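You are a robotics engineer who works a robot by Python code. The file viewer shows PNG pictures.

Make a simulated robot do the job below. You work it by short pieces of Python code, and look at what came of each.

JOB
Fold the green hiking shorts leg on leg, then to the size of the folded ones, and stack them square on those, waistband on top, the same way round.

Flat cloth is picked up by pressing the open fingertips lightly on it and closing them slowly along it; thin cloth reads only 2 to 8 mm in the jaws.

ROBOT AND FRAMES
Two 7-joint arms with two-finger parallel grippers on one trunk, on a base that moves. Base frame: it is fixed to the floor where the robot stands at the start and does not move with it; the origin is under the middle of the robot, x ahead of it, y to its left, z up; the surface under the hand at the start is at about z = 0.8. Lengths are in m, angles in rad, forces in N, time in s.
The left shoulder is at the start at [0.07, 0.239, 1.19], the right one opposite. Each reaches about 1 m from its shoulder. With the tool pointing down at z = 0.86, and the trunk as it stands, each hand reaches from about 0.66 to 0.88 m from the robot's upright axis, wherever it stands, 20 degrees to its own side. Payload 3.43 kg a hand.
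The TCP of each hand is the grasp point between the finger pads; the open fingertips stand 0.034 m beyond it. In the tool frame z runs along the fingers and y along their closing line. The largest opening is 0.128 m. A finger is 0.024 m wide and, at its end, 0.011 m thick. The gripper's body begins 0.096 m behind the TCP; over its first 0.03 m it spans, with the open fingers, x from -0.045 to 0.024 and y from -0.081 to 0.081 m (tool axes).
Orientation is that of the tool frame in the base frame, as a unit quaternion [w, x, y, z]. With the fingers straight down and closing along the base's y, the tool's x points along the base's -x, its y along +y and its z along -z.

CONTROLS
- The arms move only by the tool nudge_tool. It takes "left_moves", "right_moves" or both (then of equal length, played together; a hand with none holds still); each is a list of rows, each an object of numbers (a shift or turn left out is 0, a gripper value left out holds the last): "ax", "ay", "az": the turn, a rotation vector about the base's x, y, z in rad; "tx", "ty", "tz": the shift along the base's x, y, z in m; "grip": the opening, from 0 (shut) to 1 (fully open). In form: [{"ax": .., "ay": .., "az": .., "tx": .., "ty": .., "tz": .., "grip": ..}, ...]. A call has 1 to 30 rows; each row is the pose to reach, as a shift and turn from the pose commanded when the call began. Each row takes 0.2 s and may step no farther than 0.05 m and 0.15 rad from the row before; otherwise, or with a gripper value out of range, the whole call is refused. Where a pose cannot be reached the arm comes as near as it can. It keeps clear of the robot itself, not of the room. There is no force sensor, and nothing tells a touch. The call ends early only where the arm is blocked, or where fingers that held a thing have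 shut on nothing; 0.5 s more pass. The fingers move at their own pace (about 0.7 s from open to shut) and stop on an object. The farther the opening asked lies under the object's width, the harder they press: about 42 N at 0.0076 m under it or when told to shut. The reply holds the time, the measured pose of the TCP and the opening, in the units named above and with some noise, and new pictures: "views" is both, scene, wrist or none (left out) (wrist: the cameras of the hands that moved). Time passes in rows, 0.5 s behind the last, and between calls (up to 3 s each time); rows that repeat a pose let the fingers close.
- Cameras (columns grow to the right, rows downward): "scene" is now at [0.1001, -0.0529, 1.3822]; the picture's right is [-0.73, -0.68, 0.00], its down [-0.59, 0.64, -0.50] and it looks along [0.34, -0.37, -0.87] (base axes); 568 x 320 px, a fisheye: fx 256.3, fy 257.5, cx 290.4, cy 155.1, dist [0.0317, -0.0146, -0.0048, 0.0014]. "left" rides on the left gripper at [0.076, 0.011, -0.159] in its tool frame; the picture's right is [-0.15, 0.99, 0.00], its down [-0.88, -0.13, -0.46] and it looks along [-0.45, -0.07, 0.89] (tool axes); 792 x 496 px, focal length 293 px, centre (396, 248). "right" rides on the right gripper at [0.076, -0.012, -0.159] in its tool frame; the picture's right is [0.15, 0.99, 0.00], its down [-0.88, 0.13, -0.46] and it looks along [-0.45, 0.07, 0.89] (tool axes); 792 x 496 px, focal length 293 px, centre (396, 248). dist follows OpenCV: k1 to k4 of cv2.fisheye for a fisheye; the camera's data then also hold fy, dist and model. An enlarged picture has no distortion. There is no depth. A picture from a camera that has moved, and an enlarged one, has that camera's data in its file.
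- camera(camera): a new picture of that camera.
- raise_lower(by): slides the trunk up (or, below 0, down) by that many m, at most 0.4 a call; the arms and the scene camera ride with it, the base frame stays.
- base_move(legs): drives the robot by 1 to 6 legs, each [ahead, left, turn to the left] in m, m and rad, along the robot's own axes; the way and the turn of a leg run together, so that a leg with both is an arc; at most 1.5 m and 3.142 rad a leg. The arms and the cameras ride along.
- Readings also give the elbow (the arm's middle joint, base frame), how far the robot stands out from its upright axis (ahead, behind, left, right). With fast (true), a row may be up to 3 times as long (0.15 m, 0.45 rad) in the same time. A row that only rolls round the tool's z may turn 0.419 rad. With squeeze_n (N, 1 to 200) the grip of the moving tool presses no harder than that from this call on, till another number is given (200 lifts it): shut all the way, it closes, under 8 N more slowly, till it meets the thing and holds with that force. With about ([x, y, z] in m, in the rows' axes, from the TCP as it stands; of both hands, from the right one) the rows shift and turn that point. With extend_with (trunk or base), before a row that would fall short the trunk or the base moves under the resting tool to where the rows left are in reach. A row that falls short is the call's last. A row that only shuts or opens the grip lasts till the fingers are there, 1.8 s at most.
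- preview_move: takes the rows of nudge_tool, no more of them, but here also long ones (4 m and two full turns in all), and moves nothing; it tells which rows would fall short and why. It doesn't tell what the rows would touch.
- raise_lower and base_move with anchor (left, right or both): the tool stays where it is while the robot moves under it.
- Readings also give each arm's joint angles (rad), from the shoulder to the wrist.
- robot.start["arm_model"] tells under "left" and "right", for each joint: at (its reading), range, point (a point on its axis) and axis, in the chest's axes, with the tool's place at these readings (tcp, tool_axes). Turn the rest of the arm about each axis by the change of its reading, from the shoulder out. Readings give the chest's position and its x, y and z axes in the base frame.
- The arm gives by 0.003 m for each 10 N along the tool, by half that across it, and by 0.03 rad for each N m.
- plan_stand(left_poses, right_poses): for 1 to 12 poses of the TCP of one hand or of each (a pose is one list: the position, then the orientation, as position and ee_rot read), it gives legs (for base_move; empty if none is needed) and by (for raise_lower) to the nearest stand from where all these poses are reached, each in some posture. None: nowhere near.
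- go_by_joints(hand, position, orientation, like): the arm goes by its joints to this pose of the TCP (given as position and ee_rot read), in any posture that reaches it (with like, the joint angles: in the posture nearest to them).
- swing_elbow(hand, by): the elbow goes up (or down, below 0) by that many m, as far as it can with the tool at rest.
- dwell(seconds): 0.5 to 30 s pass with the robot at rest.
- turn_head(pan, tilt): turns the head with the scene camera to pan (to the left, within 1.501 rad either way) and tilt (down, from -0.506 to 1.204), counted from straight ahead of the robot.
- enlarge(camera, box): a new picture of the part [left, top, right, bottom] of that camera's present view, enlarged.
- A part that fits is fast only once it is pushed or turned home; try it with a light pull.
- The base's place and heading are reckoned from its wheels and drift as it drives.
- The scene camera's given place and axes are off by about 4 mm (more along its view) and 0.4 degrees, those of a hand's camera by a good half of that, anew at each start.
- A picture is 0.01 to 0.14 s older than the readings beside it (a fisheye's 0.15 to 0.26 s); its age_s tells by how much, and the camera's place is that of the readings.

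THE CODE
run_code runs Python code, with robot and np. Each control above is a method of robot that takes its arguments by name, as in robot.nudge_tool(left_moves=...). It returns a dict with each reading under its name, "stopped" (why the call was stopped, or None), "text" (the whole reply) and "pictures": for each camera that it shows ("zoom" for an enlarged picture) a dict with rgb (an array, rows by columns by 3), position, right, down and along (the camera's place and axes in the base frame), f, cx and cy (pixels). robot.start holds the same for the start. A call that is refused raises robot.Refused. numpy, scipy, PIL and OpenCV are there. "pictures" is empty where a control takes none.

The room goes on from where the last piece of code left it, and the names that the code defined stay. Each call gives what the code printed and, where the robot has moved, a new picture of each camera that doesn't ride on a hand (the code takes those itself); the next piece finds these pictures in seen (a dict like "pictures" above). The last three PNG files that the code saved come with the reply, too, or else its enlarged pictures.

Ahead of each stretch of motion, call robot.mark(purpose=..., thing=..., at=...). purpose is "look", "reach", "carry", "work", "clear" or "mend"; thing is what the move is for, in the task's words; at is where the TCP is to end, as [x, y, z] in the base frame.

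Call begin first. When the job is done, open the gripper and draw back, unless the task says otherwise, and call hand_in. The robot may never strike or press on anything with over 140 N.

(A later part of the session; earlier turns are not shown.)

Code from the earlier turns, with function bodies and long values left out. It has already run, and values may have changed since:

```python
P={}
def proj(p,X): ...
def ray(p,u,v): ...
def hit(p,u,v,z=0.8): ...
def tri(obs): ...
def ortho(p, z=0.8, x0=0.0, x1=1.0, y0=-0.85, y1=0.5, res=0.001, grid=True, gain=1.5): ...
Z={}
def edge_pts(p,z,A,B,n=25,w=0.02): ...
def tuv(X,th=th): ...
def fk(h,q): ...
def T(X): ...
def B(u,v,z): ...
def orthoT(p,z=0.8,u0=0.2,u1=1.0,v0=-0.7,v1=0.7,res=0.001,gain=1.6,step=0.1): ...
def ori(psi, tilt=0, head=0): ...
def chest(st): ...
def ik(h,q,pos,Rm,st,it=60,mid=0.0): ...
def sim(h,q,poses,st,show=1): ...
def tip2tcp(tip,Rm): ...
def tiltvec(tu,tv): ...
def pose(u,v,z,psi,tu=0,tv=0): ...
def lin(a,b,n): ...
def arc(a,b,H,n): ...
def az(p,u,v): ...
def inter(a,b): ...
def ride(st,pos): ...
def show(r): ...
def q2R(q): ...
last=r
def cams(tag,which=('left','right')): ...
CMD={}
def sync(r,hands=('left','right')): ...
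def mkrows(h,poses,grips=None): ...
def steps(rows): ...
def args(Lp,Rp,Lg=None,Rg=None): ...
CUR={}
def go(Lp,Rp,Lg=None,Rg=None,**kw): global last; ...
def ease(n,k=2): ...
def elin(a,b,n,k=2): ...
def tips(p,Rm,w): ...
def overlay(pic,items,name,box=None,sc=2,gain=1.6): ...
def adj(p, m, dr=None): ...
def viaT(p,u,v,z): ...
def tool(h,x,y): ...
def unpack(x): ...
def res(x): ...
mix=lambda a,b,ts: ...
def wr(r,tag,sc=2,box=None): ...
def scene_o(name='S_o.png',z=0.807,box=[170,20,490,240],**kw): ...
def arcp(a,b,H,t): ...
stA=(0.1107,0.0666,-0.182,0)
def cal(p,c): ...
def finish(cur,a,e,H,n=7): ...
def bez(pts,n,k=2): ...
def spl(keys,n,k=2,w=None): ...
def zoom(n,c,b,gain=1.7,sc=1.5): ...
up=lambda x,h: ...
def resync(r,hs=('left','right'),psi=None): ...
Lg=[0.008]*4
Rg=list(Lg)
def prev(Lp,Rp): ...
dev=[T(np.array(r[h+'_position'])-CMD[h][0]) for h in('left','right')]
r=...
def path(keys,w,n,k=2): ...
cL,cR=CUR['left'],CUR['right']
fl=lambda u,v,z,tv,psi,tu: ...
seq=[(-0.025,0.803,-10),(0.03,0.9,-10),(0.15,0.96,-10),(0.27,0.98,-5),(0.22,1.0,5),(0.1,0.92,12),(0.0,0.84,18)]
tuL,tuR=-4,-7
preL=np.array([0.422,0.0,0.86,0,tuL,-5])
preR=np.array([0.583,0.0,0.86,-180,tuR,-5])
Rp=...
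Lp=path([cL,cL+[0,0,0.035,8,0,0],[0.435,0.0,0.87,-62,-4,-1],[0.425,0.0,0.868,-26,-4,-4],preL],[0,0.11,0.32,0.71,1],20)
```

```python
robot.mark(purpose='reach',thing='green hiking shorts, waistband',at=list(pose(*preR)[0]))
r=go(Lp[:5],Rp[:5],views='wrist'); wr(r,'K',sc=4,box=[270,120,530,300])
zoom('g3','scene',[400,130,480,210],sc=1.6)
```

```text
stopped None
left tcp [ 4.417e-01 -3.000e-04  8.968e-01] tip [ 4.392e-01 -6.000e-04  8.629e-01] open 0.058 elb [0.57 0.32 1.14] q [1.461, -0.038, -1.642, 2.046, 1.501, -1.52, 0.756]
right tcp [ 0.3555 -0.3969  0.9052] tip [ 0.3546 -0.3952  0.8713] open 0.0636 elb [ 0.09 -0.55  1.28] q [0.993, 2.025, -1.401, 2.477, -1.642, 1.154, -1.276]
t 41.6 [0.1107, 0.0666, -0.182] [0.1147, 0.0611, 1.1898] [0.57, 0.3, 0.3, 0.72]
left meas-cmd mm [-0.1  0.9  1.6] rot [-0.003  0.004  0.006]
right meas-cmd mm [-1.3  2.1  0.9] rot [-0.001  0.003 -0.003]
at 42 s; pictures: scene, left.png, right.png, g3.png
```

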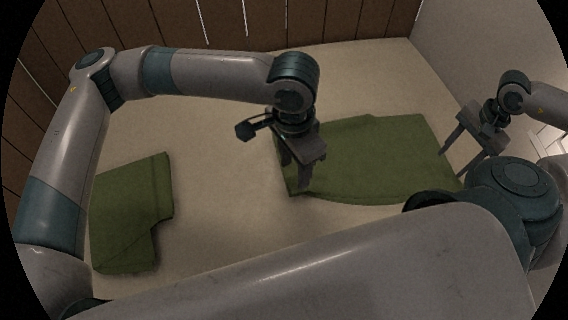

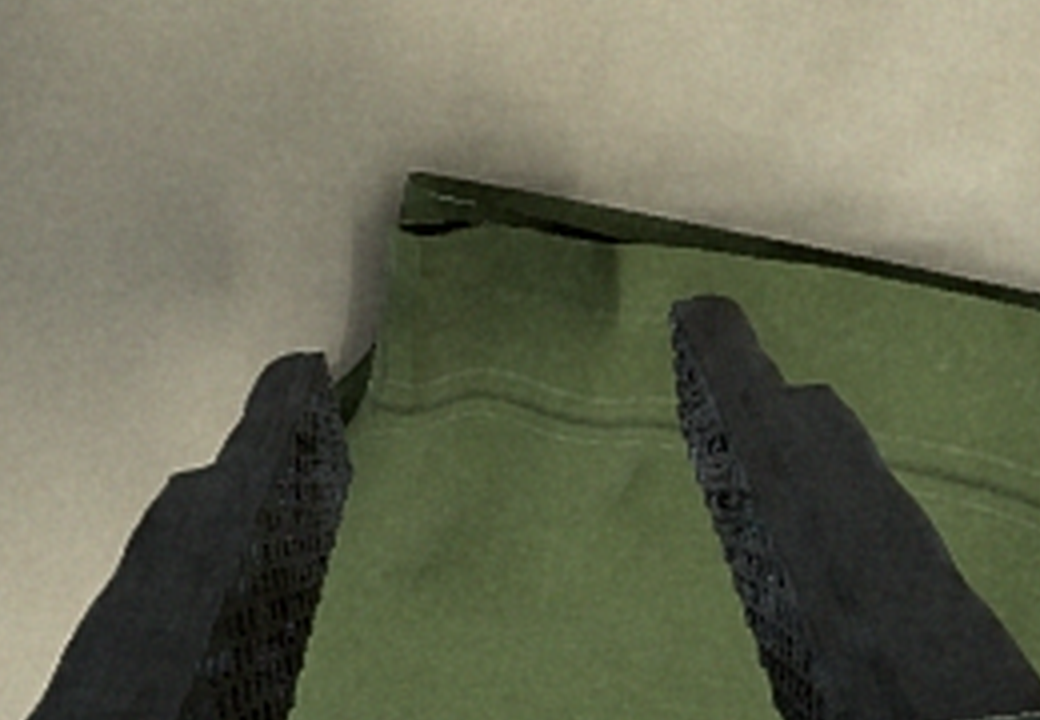

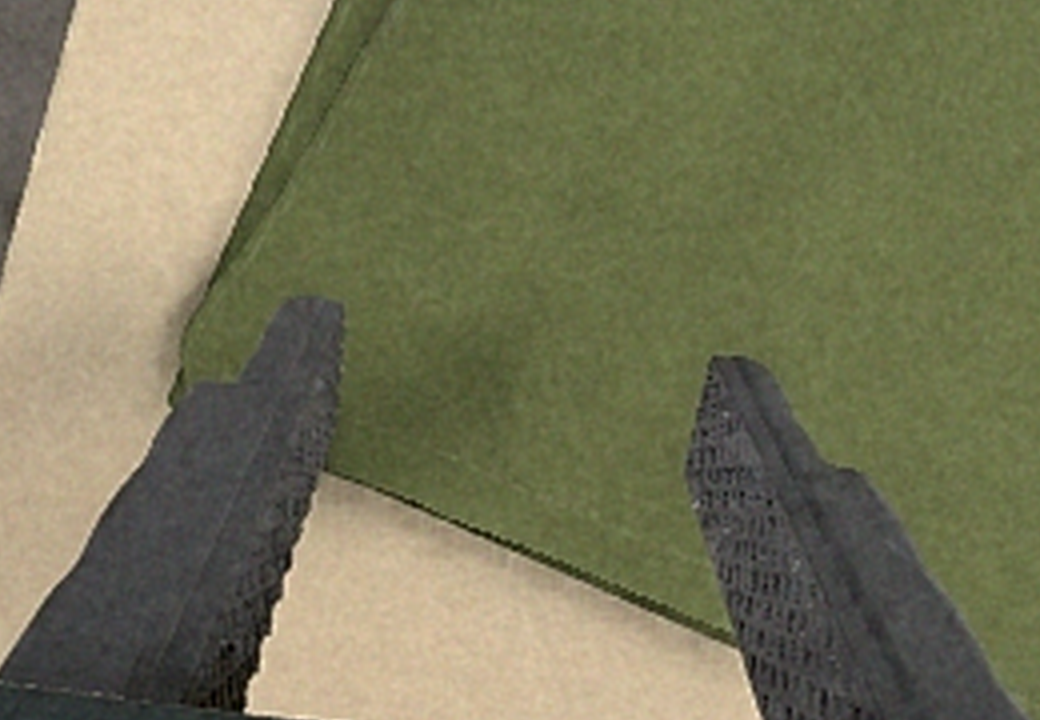

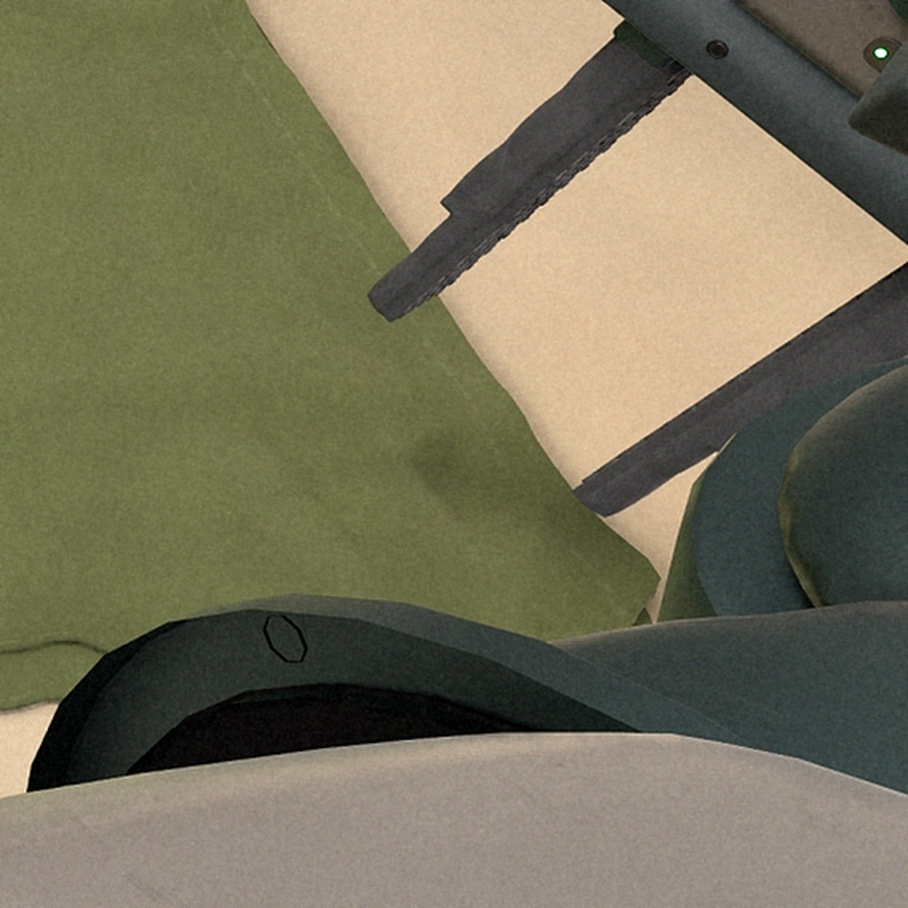

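```python
g=[0.054]*15
r=go(Lp[5:],Rp[5:],g,g,views='wrist')
for c in('left','right'): P['M'+c]=r['pictures'][c]
ML,MR=cal(P['Mleft'],'L'),cal(P['Mright'],'R')
gL=np.array([0.422,-0.003,0.802,0,tuL,-5]); gR=np.array([0.583,-0.003,0.802,-180,tuR,-5])
for h,c,g in (('left','L',gL),('right','R',gR)):
    pic=cal(zoom('z'+h,h,[280,130,520,300]),c)
    it=[(t,(255,0,0)) for t in tips(np.array(last[h+'_position']),q2R(last[h+'_ee_rot']),0.054)]+[(t,(255,255,0)) for t in tips(*pose(*g),0.054)]
    overlay(pic,it,'z'+h+'.png',sc=1.7,gain=2.0)
```

```text
stopped None
left tcp [0.4241 0.0039 0.8954] tip [0.4218 0.001  0.8616] open 0.0541 elb [0.56 0.34 1.12] q [1.401, -0.007, -1.606, 2.14, 1.424, -1.527, 2.056]
right tcp [0.5858 0.0048 0.8945] tip [0.5814 0.0018 0.8609] open 0.0536 elb [ 0.57 -0.31  1.11] q [1.347, 0.56, -1.456, 2.033, -1.618, 1.742, 1.559]
t 45.1 [0.1107, 0.0666, -0.182] [0.1171, 0.0624, 1.1891] [0.61, 0.3, 0.3, 0.51]
left meas-cmd mm [-0.3  1.   1.6] rot [-0.001 -0.003 -0.002]
right meas-cmd mm [-1.4  1.9  0.9] rot [-0.003  0.007 -0.003]
at 45 s; pictures: scene, zleft.png, zright.png
```

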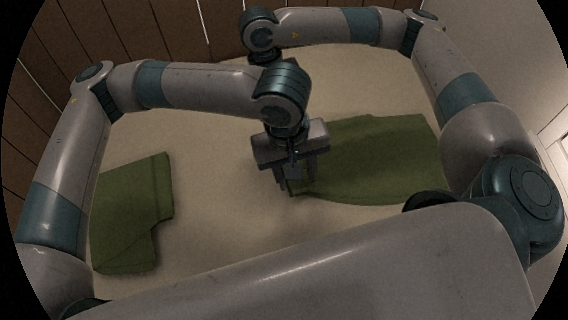

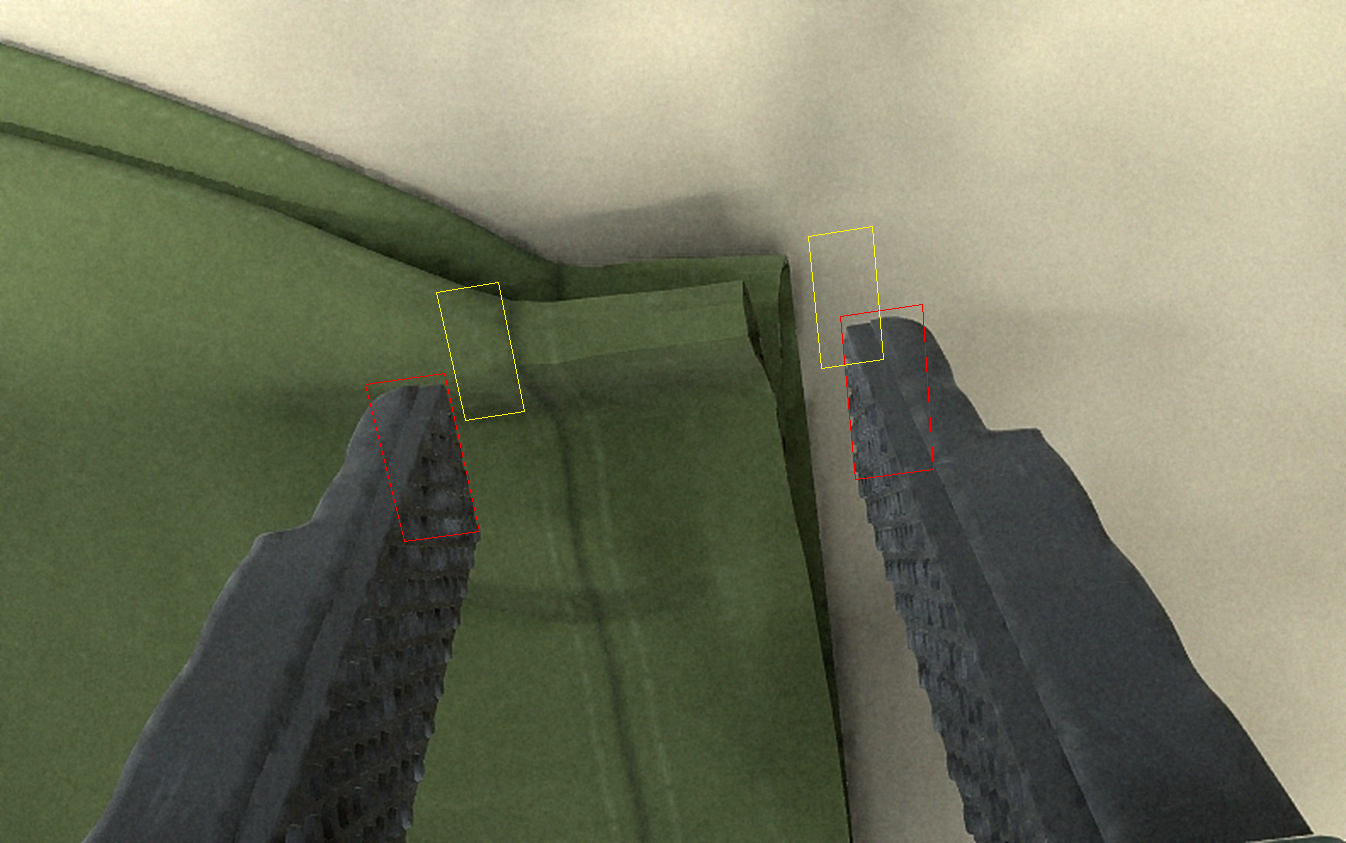

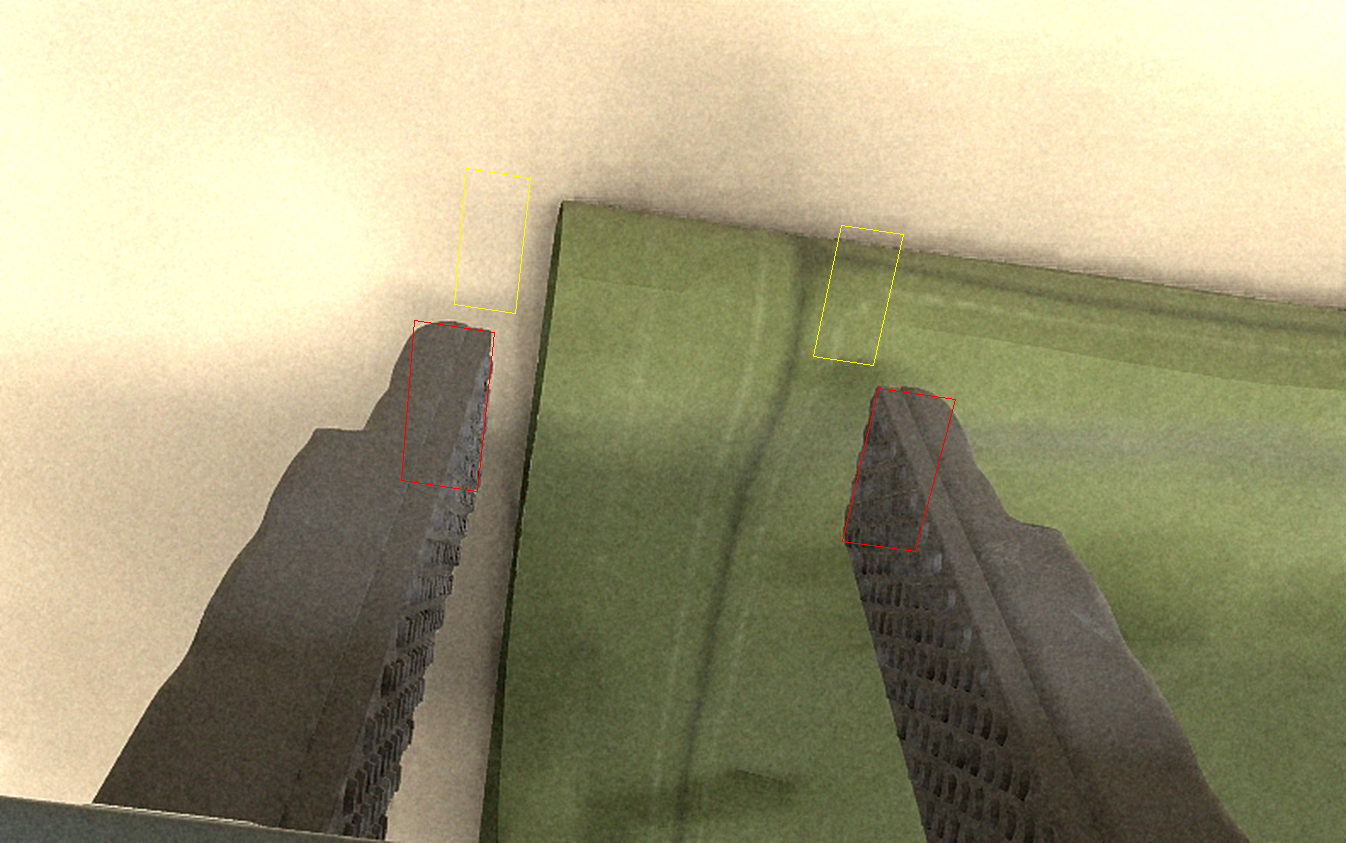

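```python
gL=np.array([0.4255,-0.004,0.801,0,tuL,-5]); gR=np.array([0.584,-0.005,0.8015,-180,tuR,-5])
robot.mark(purpose='reach',thing='green hiking shorts, waistband',at=list(pose(*gL)[0]))
ts=[0.3,0.65,0.9,1.0]
r=go(mix(CUR['left'],gL,ts),mix(CUR['right'],gR,ts))
dev=[T(np.array(r[h+'_position'])-CMD[h][0]) for h in('left','right')]
if all(0.002<d[2]<0.007 for d in dev):
    robot.mark(purpose='work',thing='green hiking shorts: pinch the waistband',at=list(pose(*gL)[0]))
    n=7; Lp=[];Rp=[];g=[]
    for i in range(1,n+4):
        t=min(1,i/n); d=np.array([0,-0.019*t,0,0,0,-5*t*t])
        Lp.append(gL+d); Rp.append(gR+d); g.append(max(0,0.054-0.044*(i-1)/n) if i<n+2 else 0)
    r=go(Lp,Rp,g,g)
zoom('zl','left',[300,130,500,270],gain=2.4,sc=1.6);zoom('zr','right',[300,130,500,270],gain=2.0,sc=1.6)
```

```text
stopped None
left tcp [0.4268 0.     0.8373] tip [ 0.4245 -0.0029  0.8035] open 0.0541 elb [0.56 0.34 1.08] q [1.314, -0.002, -1.7, 2.084, 1.306, -1.482, 2.012]
right tcp [ 5.871e-01 -4.000e-04  8.388e-01] tip [ 0.5828 -0.0034  0.8052] open 0.0536 elb [ 0.56 -0.31  1.08] q [1.265, 0.569, -1.504, 1.998, -1.728, 1.686, 1.513]
t 46.3 [0.1107, 0.0666, -0.182] [0.1164, 0.0624, 1.1894] [0.61, 0.3, 0.3, 0.51]
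left meas-cmd mm [-1.   1.1  2.5] rot [ 0.001 -0.003 -0.002]
right meas-cmd mm [-1.   1.7  3.7] rot [-0.003  0.005 -0.001]
stopped None
left tcp [ 0.4277 -0.0159  0.838 ] tip [ 0.4255 -0.0221  0.8046] open 0.0104 elb [0.55 0.35 1.07] q [1.286, 0.016, -1.682, 2.094, 1.248, -1.424, 2.0]
right tcp [ 0.5871 -0.0153  0.8394] tip [ 0.5829 -0.0211  0.8062] open 0.008 elb [ 0.56 -0.31  1.08] q [1.281, 0.562, -1.531, 1.993, -1.728, 1.744, 1.525]
t 49.3 [0.1107, 0.0666, -0.182] [0.1161, 0.0632, 1.1892] [0.61, 0.3, 0.3, 0.51]
left meas-cmd mm [-0.2  1.2  3.6] rot [-0.008 -0.006 -0.002]
right meas-cmd mm [-1.   2.8  4.7] rot [ 0.004  0.002 -0.002]
at 49 s; pictures: scene, zl.png, zr.png
```

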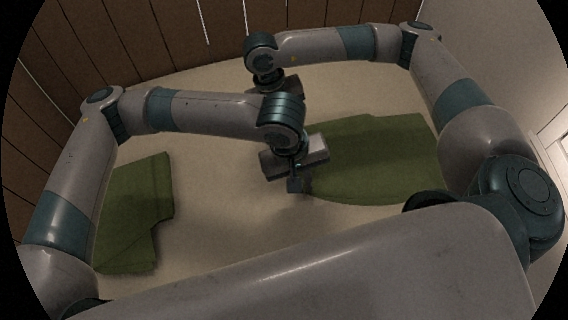

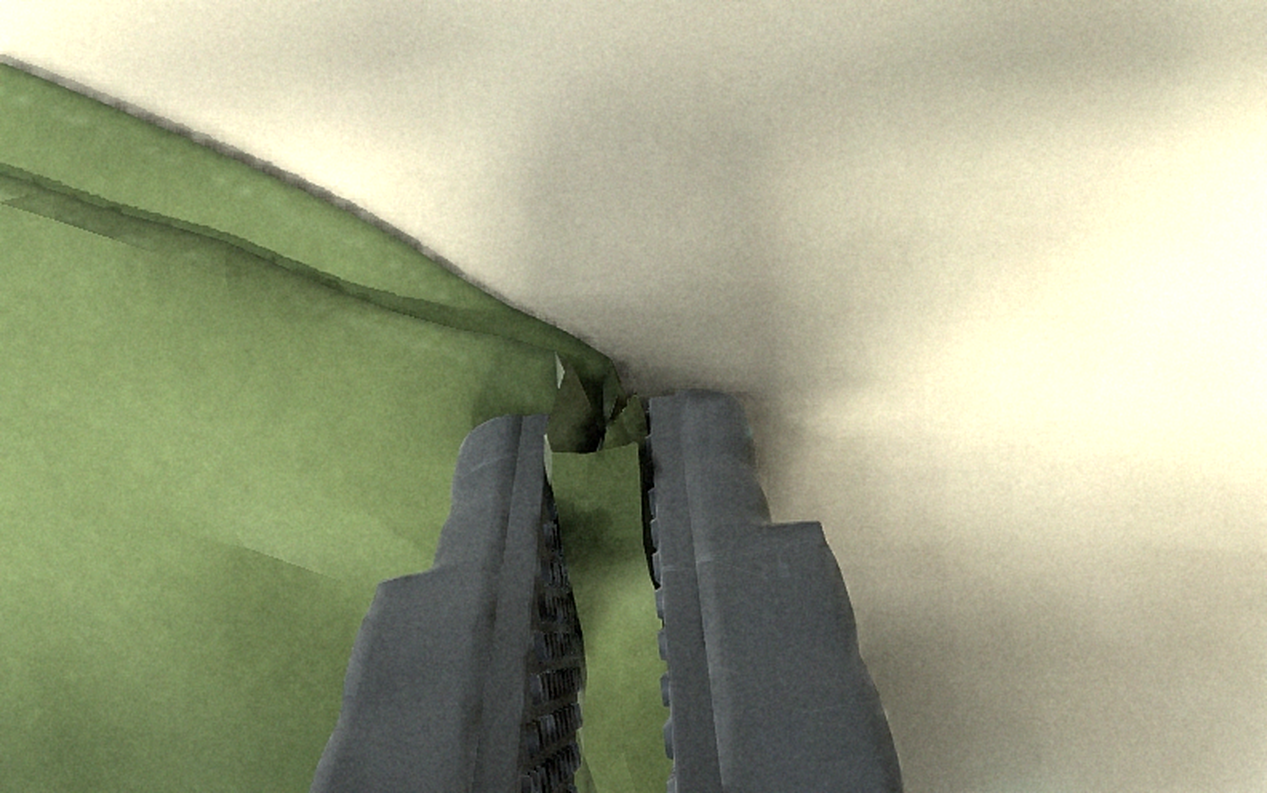

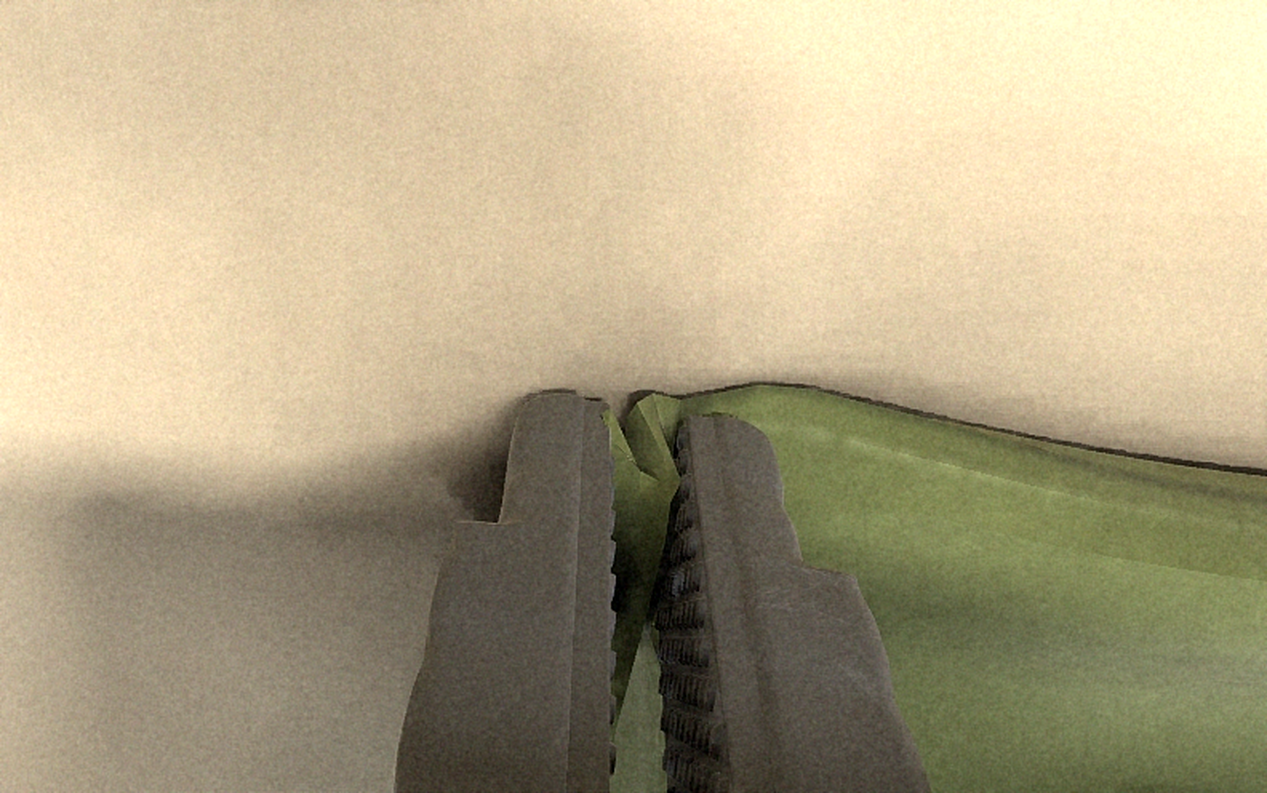

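```python
ks=[(-0.022,0.803,-10),(-0.012,0.85,-12),(0.05,0.935,-12),(0.17,0.988,-8),(0.305,1.0,-2)]
kL=[fl(0.4255+du,*s,0,tuL) for s,du in zip(ks,(0,0.001,0.004,0.006,0.006))]; kR=[fl(0.584+du,s[0]-0.001,*s[1:],-180,tuR) for s,du in zip(ks,(0,0.001,0.004,0.006,0.006))]
Lp,s=spl(kL,18); Rp,_=spl(kR,18,w=s)
if prev(Lp,Rp):
    robot.mark(purpose='work',thing='green hiking shorts: lift the waistband for the second fold',at=list(pose(*kL[-1])[0]))
    r=go(Lp,Rp,views='wrist'); wr(r,'N',sc=1.6)
    zoom('e3','scene',[130,80,400,250],sc=2)
```

```text
{'left_moves': (18, [0.028, 0.022]), 'right_moves': (18, [0.028, 0.022])}
every row is in reach
stopped None
left tcp [0.4331 0.3075 1.0357] tip [0.4307 0.3063 1.0018] open 0.0102 elb [0.44 0.65 1.21] q [1.613, 0.792, -1.295, 2.499, 1.899, -1.689, 1.655]
right tcp [0.593  0.3067 1.0349] tip [0.5888 0.3056 1.0012] open 0.0053 elb [ 0.59 -0.02  1.26] q [1.728, -0.113, -1.548, 1.384, -1.3, 1.634, 1.592]
t 54.3 [0.1107, 0.0666, -0.182] [0.1177, 0.0653, 1.189] [0.64, 0.3, 0.6, 0.3]
left meas-cmd mm [-0.8  1.3  1.8] rot [-0.001  0.    -0.   ]
right meas-cmd mm [-1.2  1.6  1.2] rot [0.002 0.001 0.002]
at 54 s; pictures: scene, left.png, right.png, e3.png
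```

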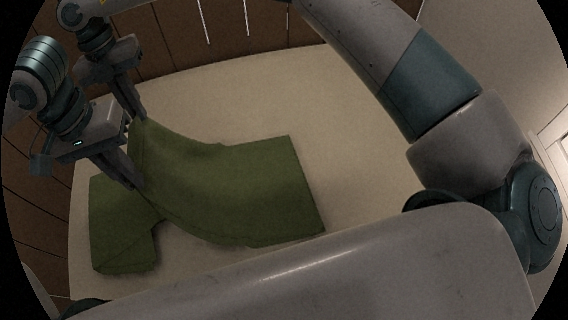

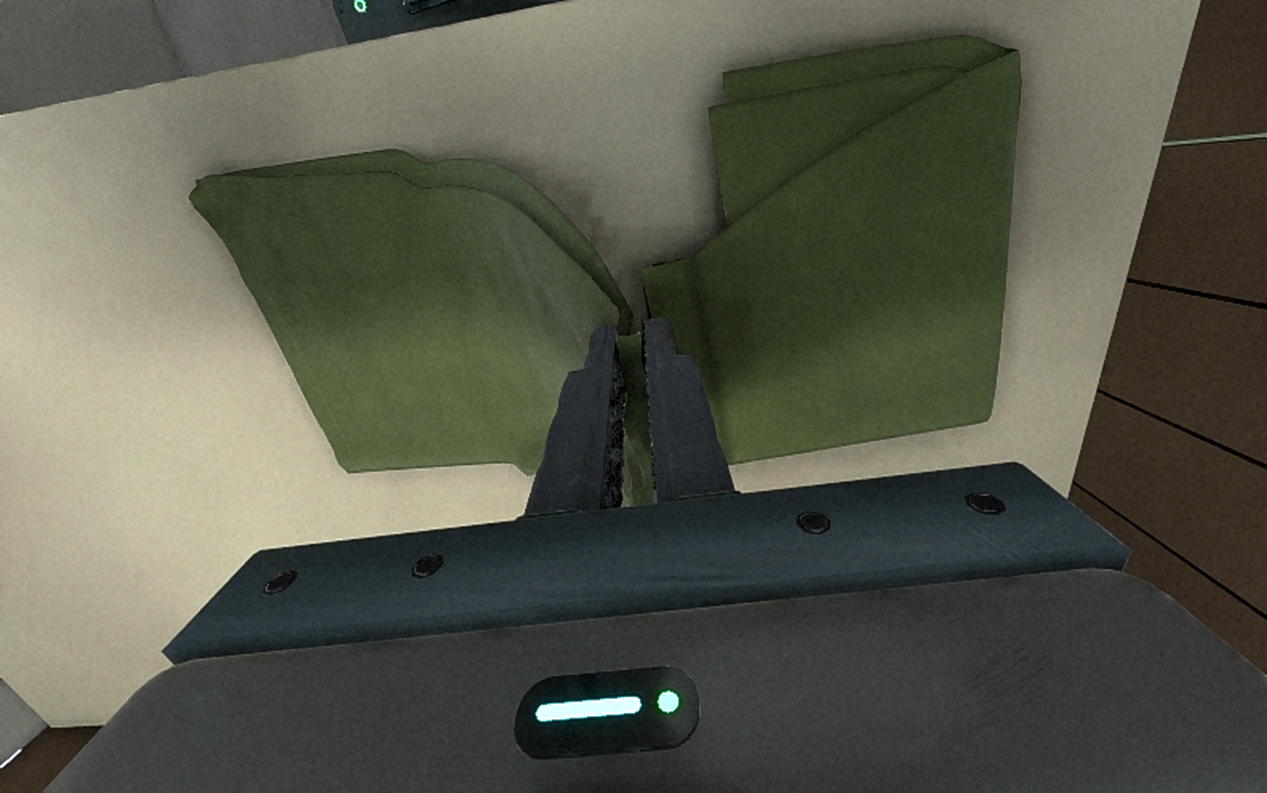

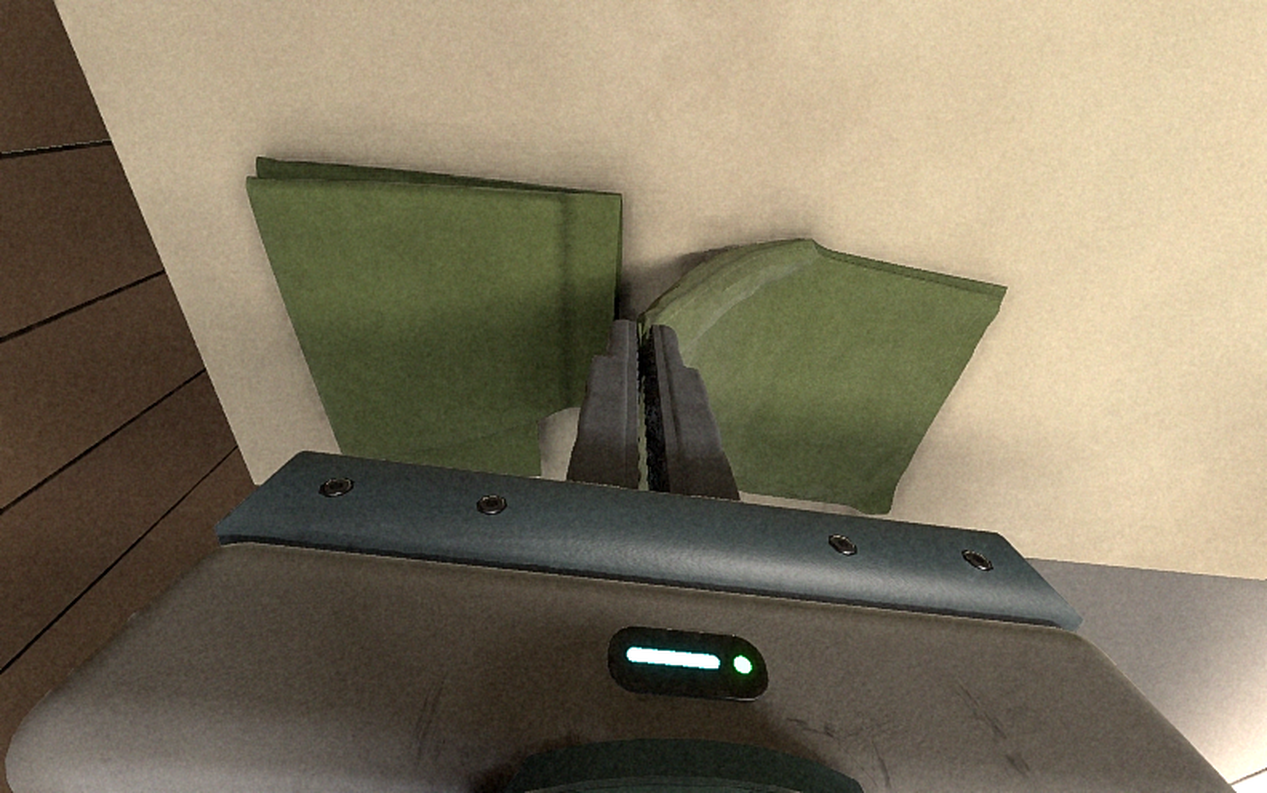

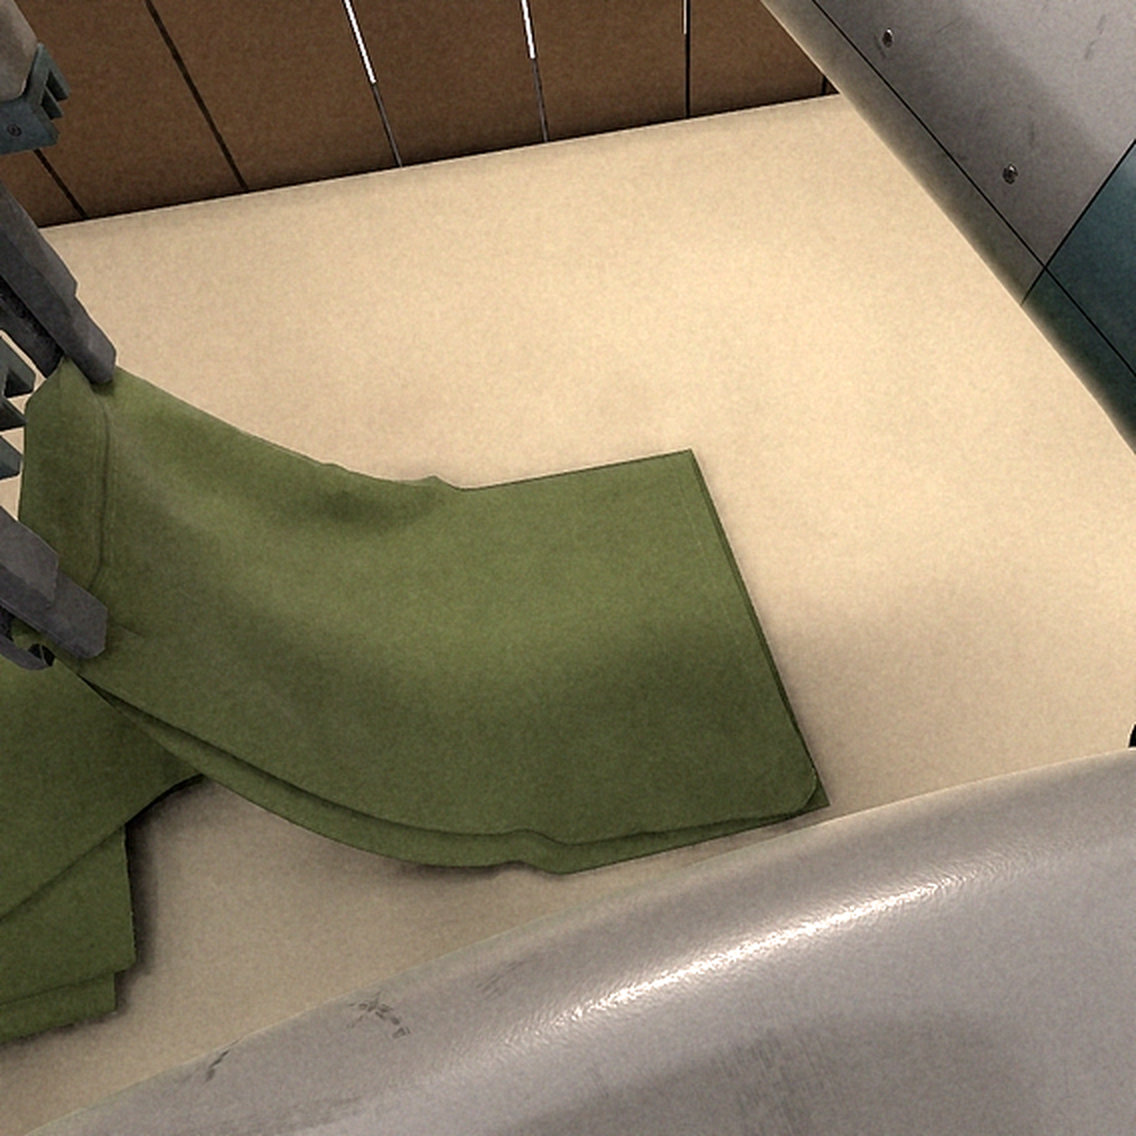

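```python
NL,NR,NS=cal(P['Nleft'],'L'),cal(P['Nright'],'R'),cal(Z['e3'],'S')
def tr(nm,*o):
    X,e=tri(list(o)); print(nm,T(X).round(4),np.round(e,1).tolist()); return T(X)
k=1.6
tr('hem far',(NL,349/k,472/k),(NR,1007/k,288/k),(NS,692/2,449/2))
tr('hem near low',(NL,197/k,181/k),(NS,830/2,806/2))
tr('crotch',(NL,528/k,475/k),(NR,811/k,239/k),(NS,436/2,477/2))
tr('ref fold far',(NL,990/k,420/k),(NR,247/k,178/k))
tr('ref hem top',(NL,709/k,107/k),(NS,135/2,965/2))
tr('ref hem low',(NL,723/k,73/k),(NS,116/2,1008/2))
print('ref waist far',T(hit(NR,621/k,195/k,0.825)).round(3),'near',T(hit(NL,643/k,268/k,0.82)).round(3),'fold near',T(hit(NL,1019/k,50/k,0.82)).round(3))
zoom('zr','right',[350,160,460,250],gain=2.2,sc=1.4); zoom('zs','scene',[105,90,175,160],gain=2.2,sc=1.6)
orthoT(NL,z=0.812,u0=0.25,u1=0.7,v0=-0.1,v1=0.65,res=0.0005,step=0.05).save('L_o.png')
```

```text
hem far [ 0.5878 -0.0218  0.7987] [[-0.6, 0.3], [-0.4, -0.3], [-0.1, 0.3]]
hem near low [ 0.3101 -0.037   0.798 ] [[0.1, -0.9], [0.1, -0.9]]
crotch [0.6048 0.1675 0.8109] [[-0.4, -0.3], [-0.3, -0.1], [-0.1, -0.3]]
ref fold far [0.5888 0.5793 0.8261] [[-1.3, -0.2], [-1.6, -0.0]]
ref hem top [0.3239 0.3668 0.8169] [[0.3, -0.5], [0.4, -0.5]]
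ref hem low [0.3052 0.3782 0.8131] [[0.3, -0.4], [0.4, -0.4]]
ref waist far [0.617 0.32  0.825] near [0.425 0.307 0.82 ] fold near [0.323 0.564 0.82 ]
at 54 s; pictures: zr.png, zs.png, L_o.png
```

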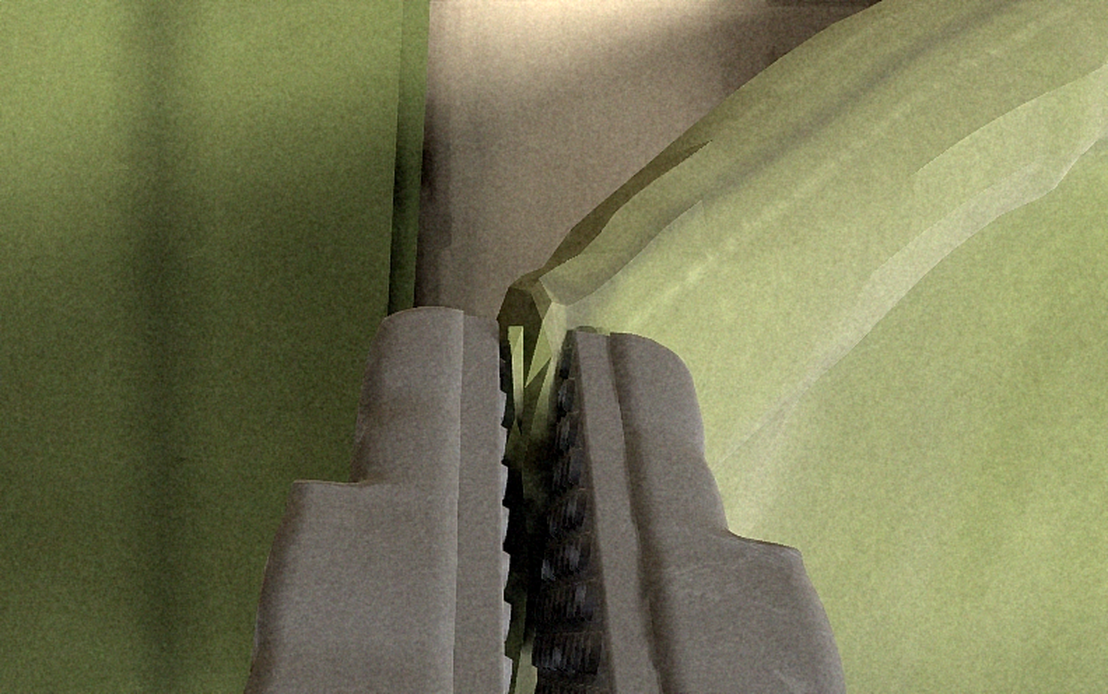

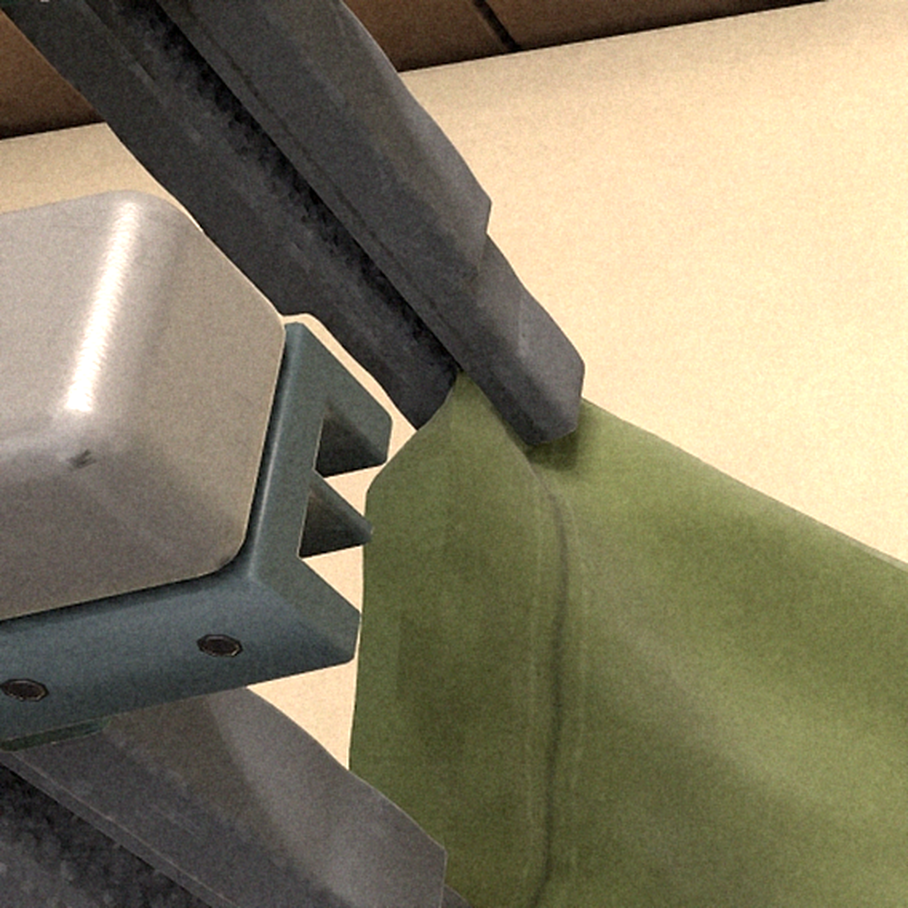

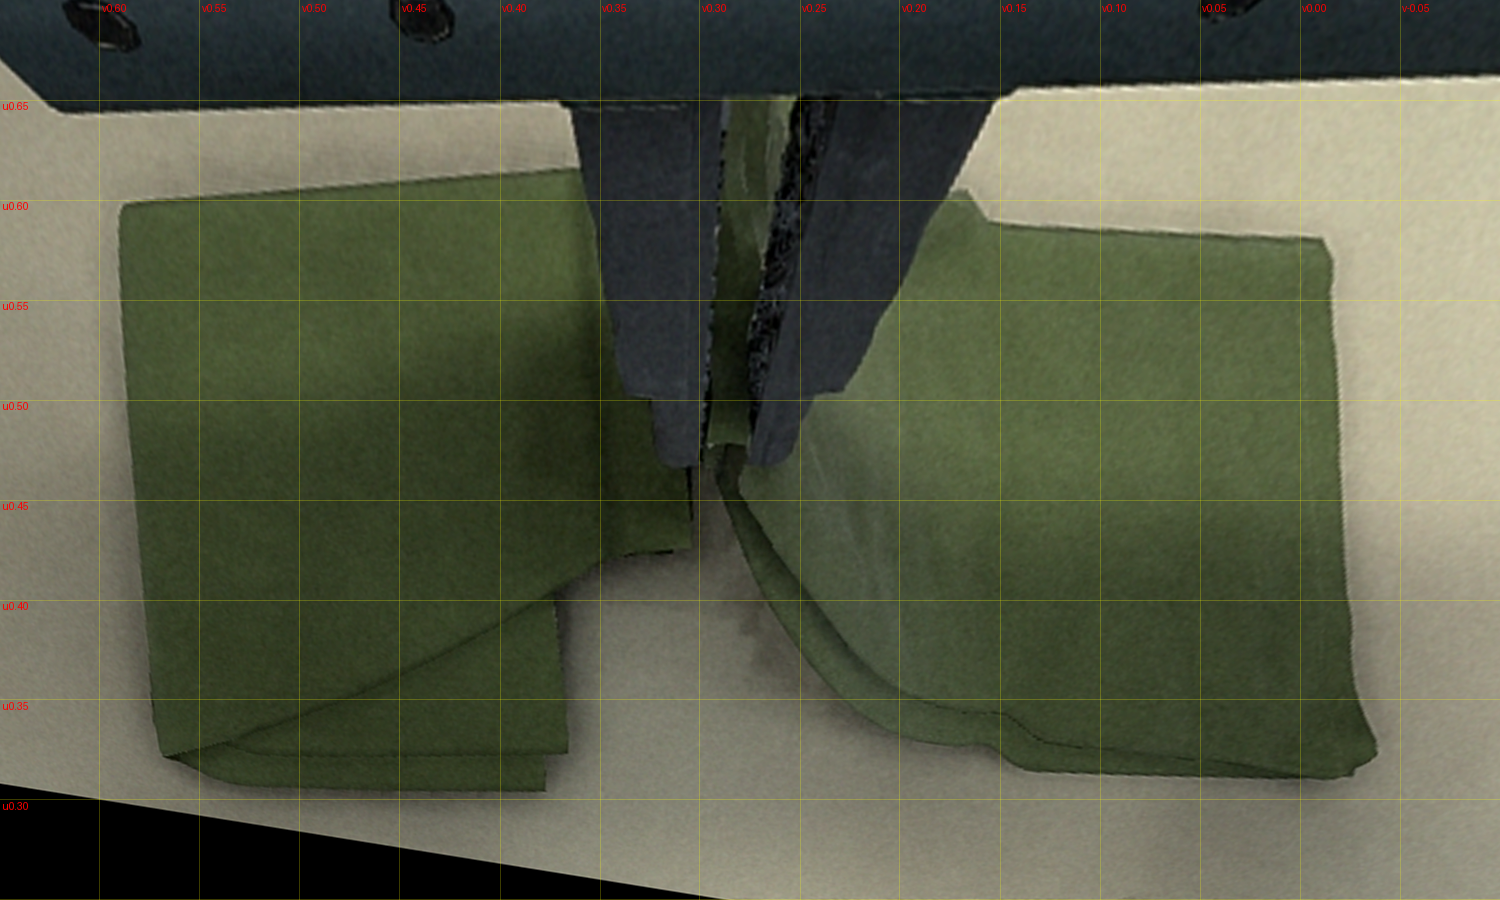

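```python
def lay(tilt):
    ks=[(0.305,1.0,-2,0),(0.20,1.002,4,0.25),(0.135,0.975,7,0.5),(0.04,0.89,10,0.85),(-0.025,0.842,tilt,1),(-0.043,0.824,tilt,1)]
    kL=[[0.4315+0.0125*f,v,z,3*f,tuL,tv] for v,z,tv,f in ks]; kR=[[0.590+0.0122*f,v-0.001+0.009*f,z,-180+3*f,tuR,tv] for v,z,tv,f in ks]
    Lp,s=spl(kL,17); Rp,_=spl(kR,17,w=s); return Lp,Rp
for tilt in (22,16,11,6):
    Lp,Rp=lay(tilt); print(tilt)
    if prev(Lp,Rp): break
```

```text
22
{'left_moves': (17, [0.031, 0.098]), 'right_moves': (17, [0.03, 0.098])}
every row is in reach
at 54 s; pictures: scene
```

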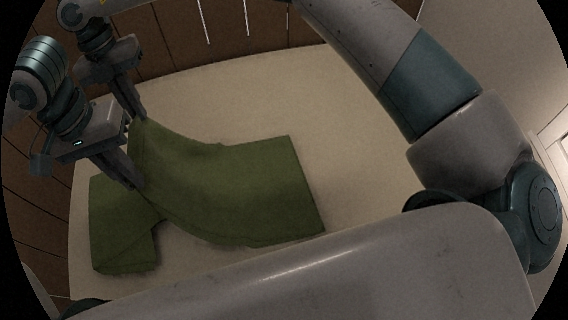

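```python
ks=[(0.305,1.0,-2,0),(0.20,1.002,5,0.25),(0.135,0.975,10,0.5),(0.04,0.89,17,0.85),(-0.025,0.842,21,1),(-0.043,0.824,22,1)]
kL=[[0.4315+0.0125*f,v,z,3*f,tuL,tv] for v,z,tv,f in ks]; kR=[[0.590+0.0122*f,v-0.001+0.009*f,z,-180+3*f,tuR,tv] for v,z,tv,f in ks]
Lp,s=spl(kL,17); Rp,_=spl(kR,17,w=s)
if prev(Lp,Rp):
    robot.mark(purpose='work',thing='green hiking shorts: fold the waist half over the legs',at=list(pose(*kL[-1])[0]))
    r=go(Lp,Rp,views='wrist'); wr(r,'O',sc=1.6)
    zoom('e3','scene',[130,80,400,270],sc=2)
```

```text
{'left_moves': (17, [0.029, 0.035]), 'right_moves': (17, [0.029, 0.035])}
every row is in reach
stopped None
left tcp [ 0.4459 -0.0551  0.8572] tip [ 0.4436 -0.0425  0.8257] open 0.0102 elb [0.54 0.18 1.14] q [1.473, -0.382, -1.803, 1.599, 1.663, -1.716, 1.963]
right tcp [ 0.6051 -0.0465  0.8564] tip [ 0.6009 -0.0339  0.8251] open 0.0053 elb [ 0.49 -0.44  1.11] q [1.297, 0.913, -1.538, 2.04, -1.541, 1.176, 1.105]
t 58.9 [0.1107, 0.0666, -0.182] [0.1164, 0.0611, 1.1898] [0.62, 0.3, 0.32, 0.63]
left meas-cmd mm [-0.4  0.6  1.8] rot [-0.004  0.001  0.001]
right meas-cmd mm [-1.1  1.2  1.1] rot [-0.005  0.004 -0.001]
at 59 s; pictures: scene, left.png, right.png, e3.png
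```

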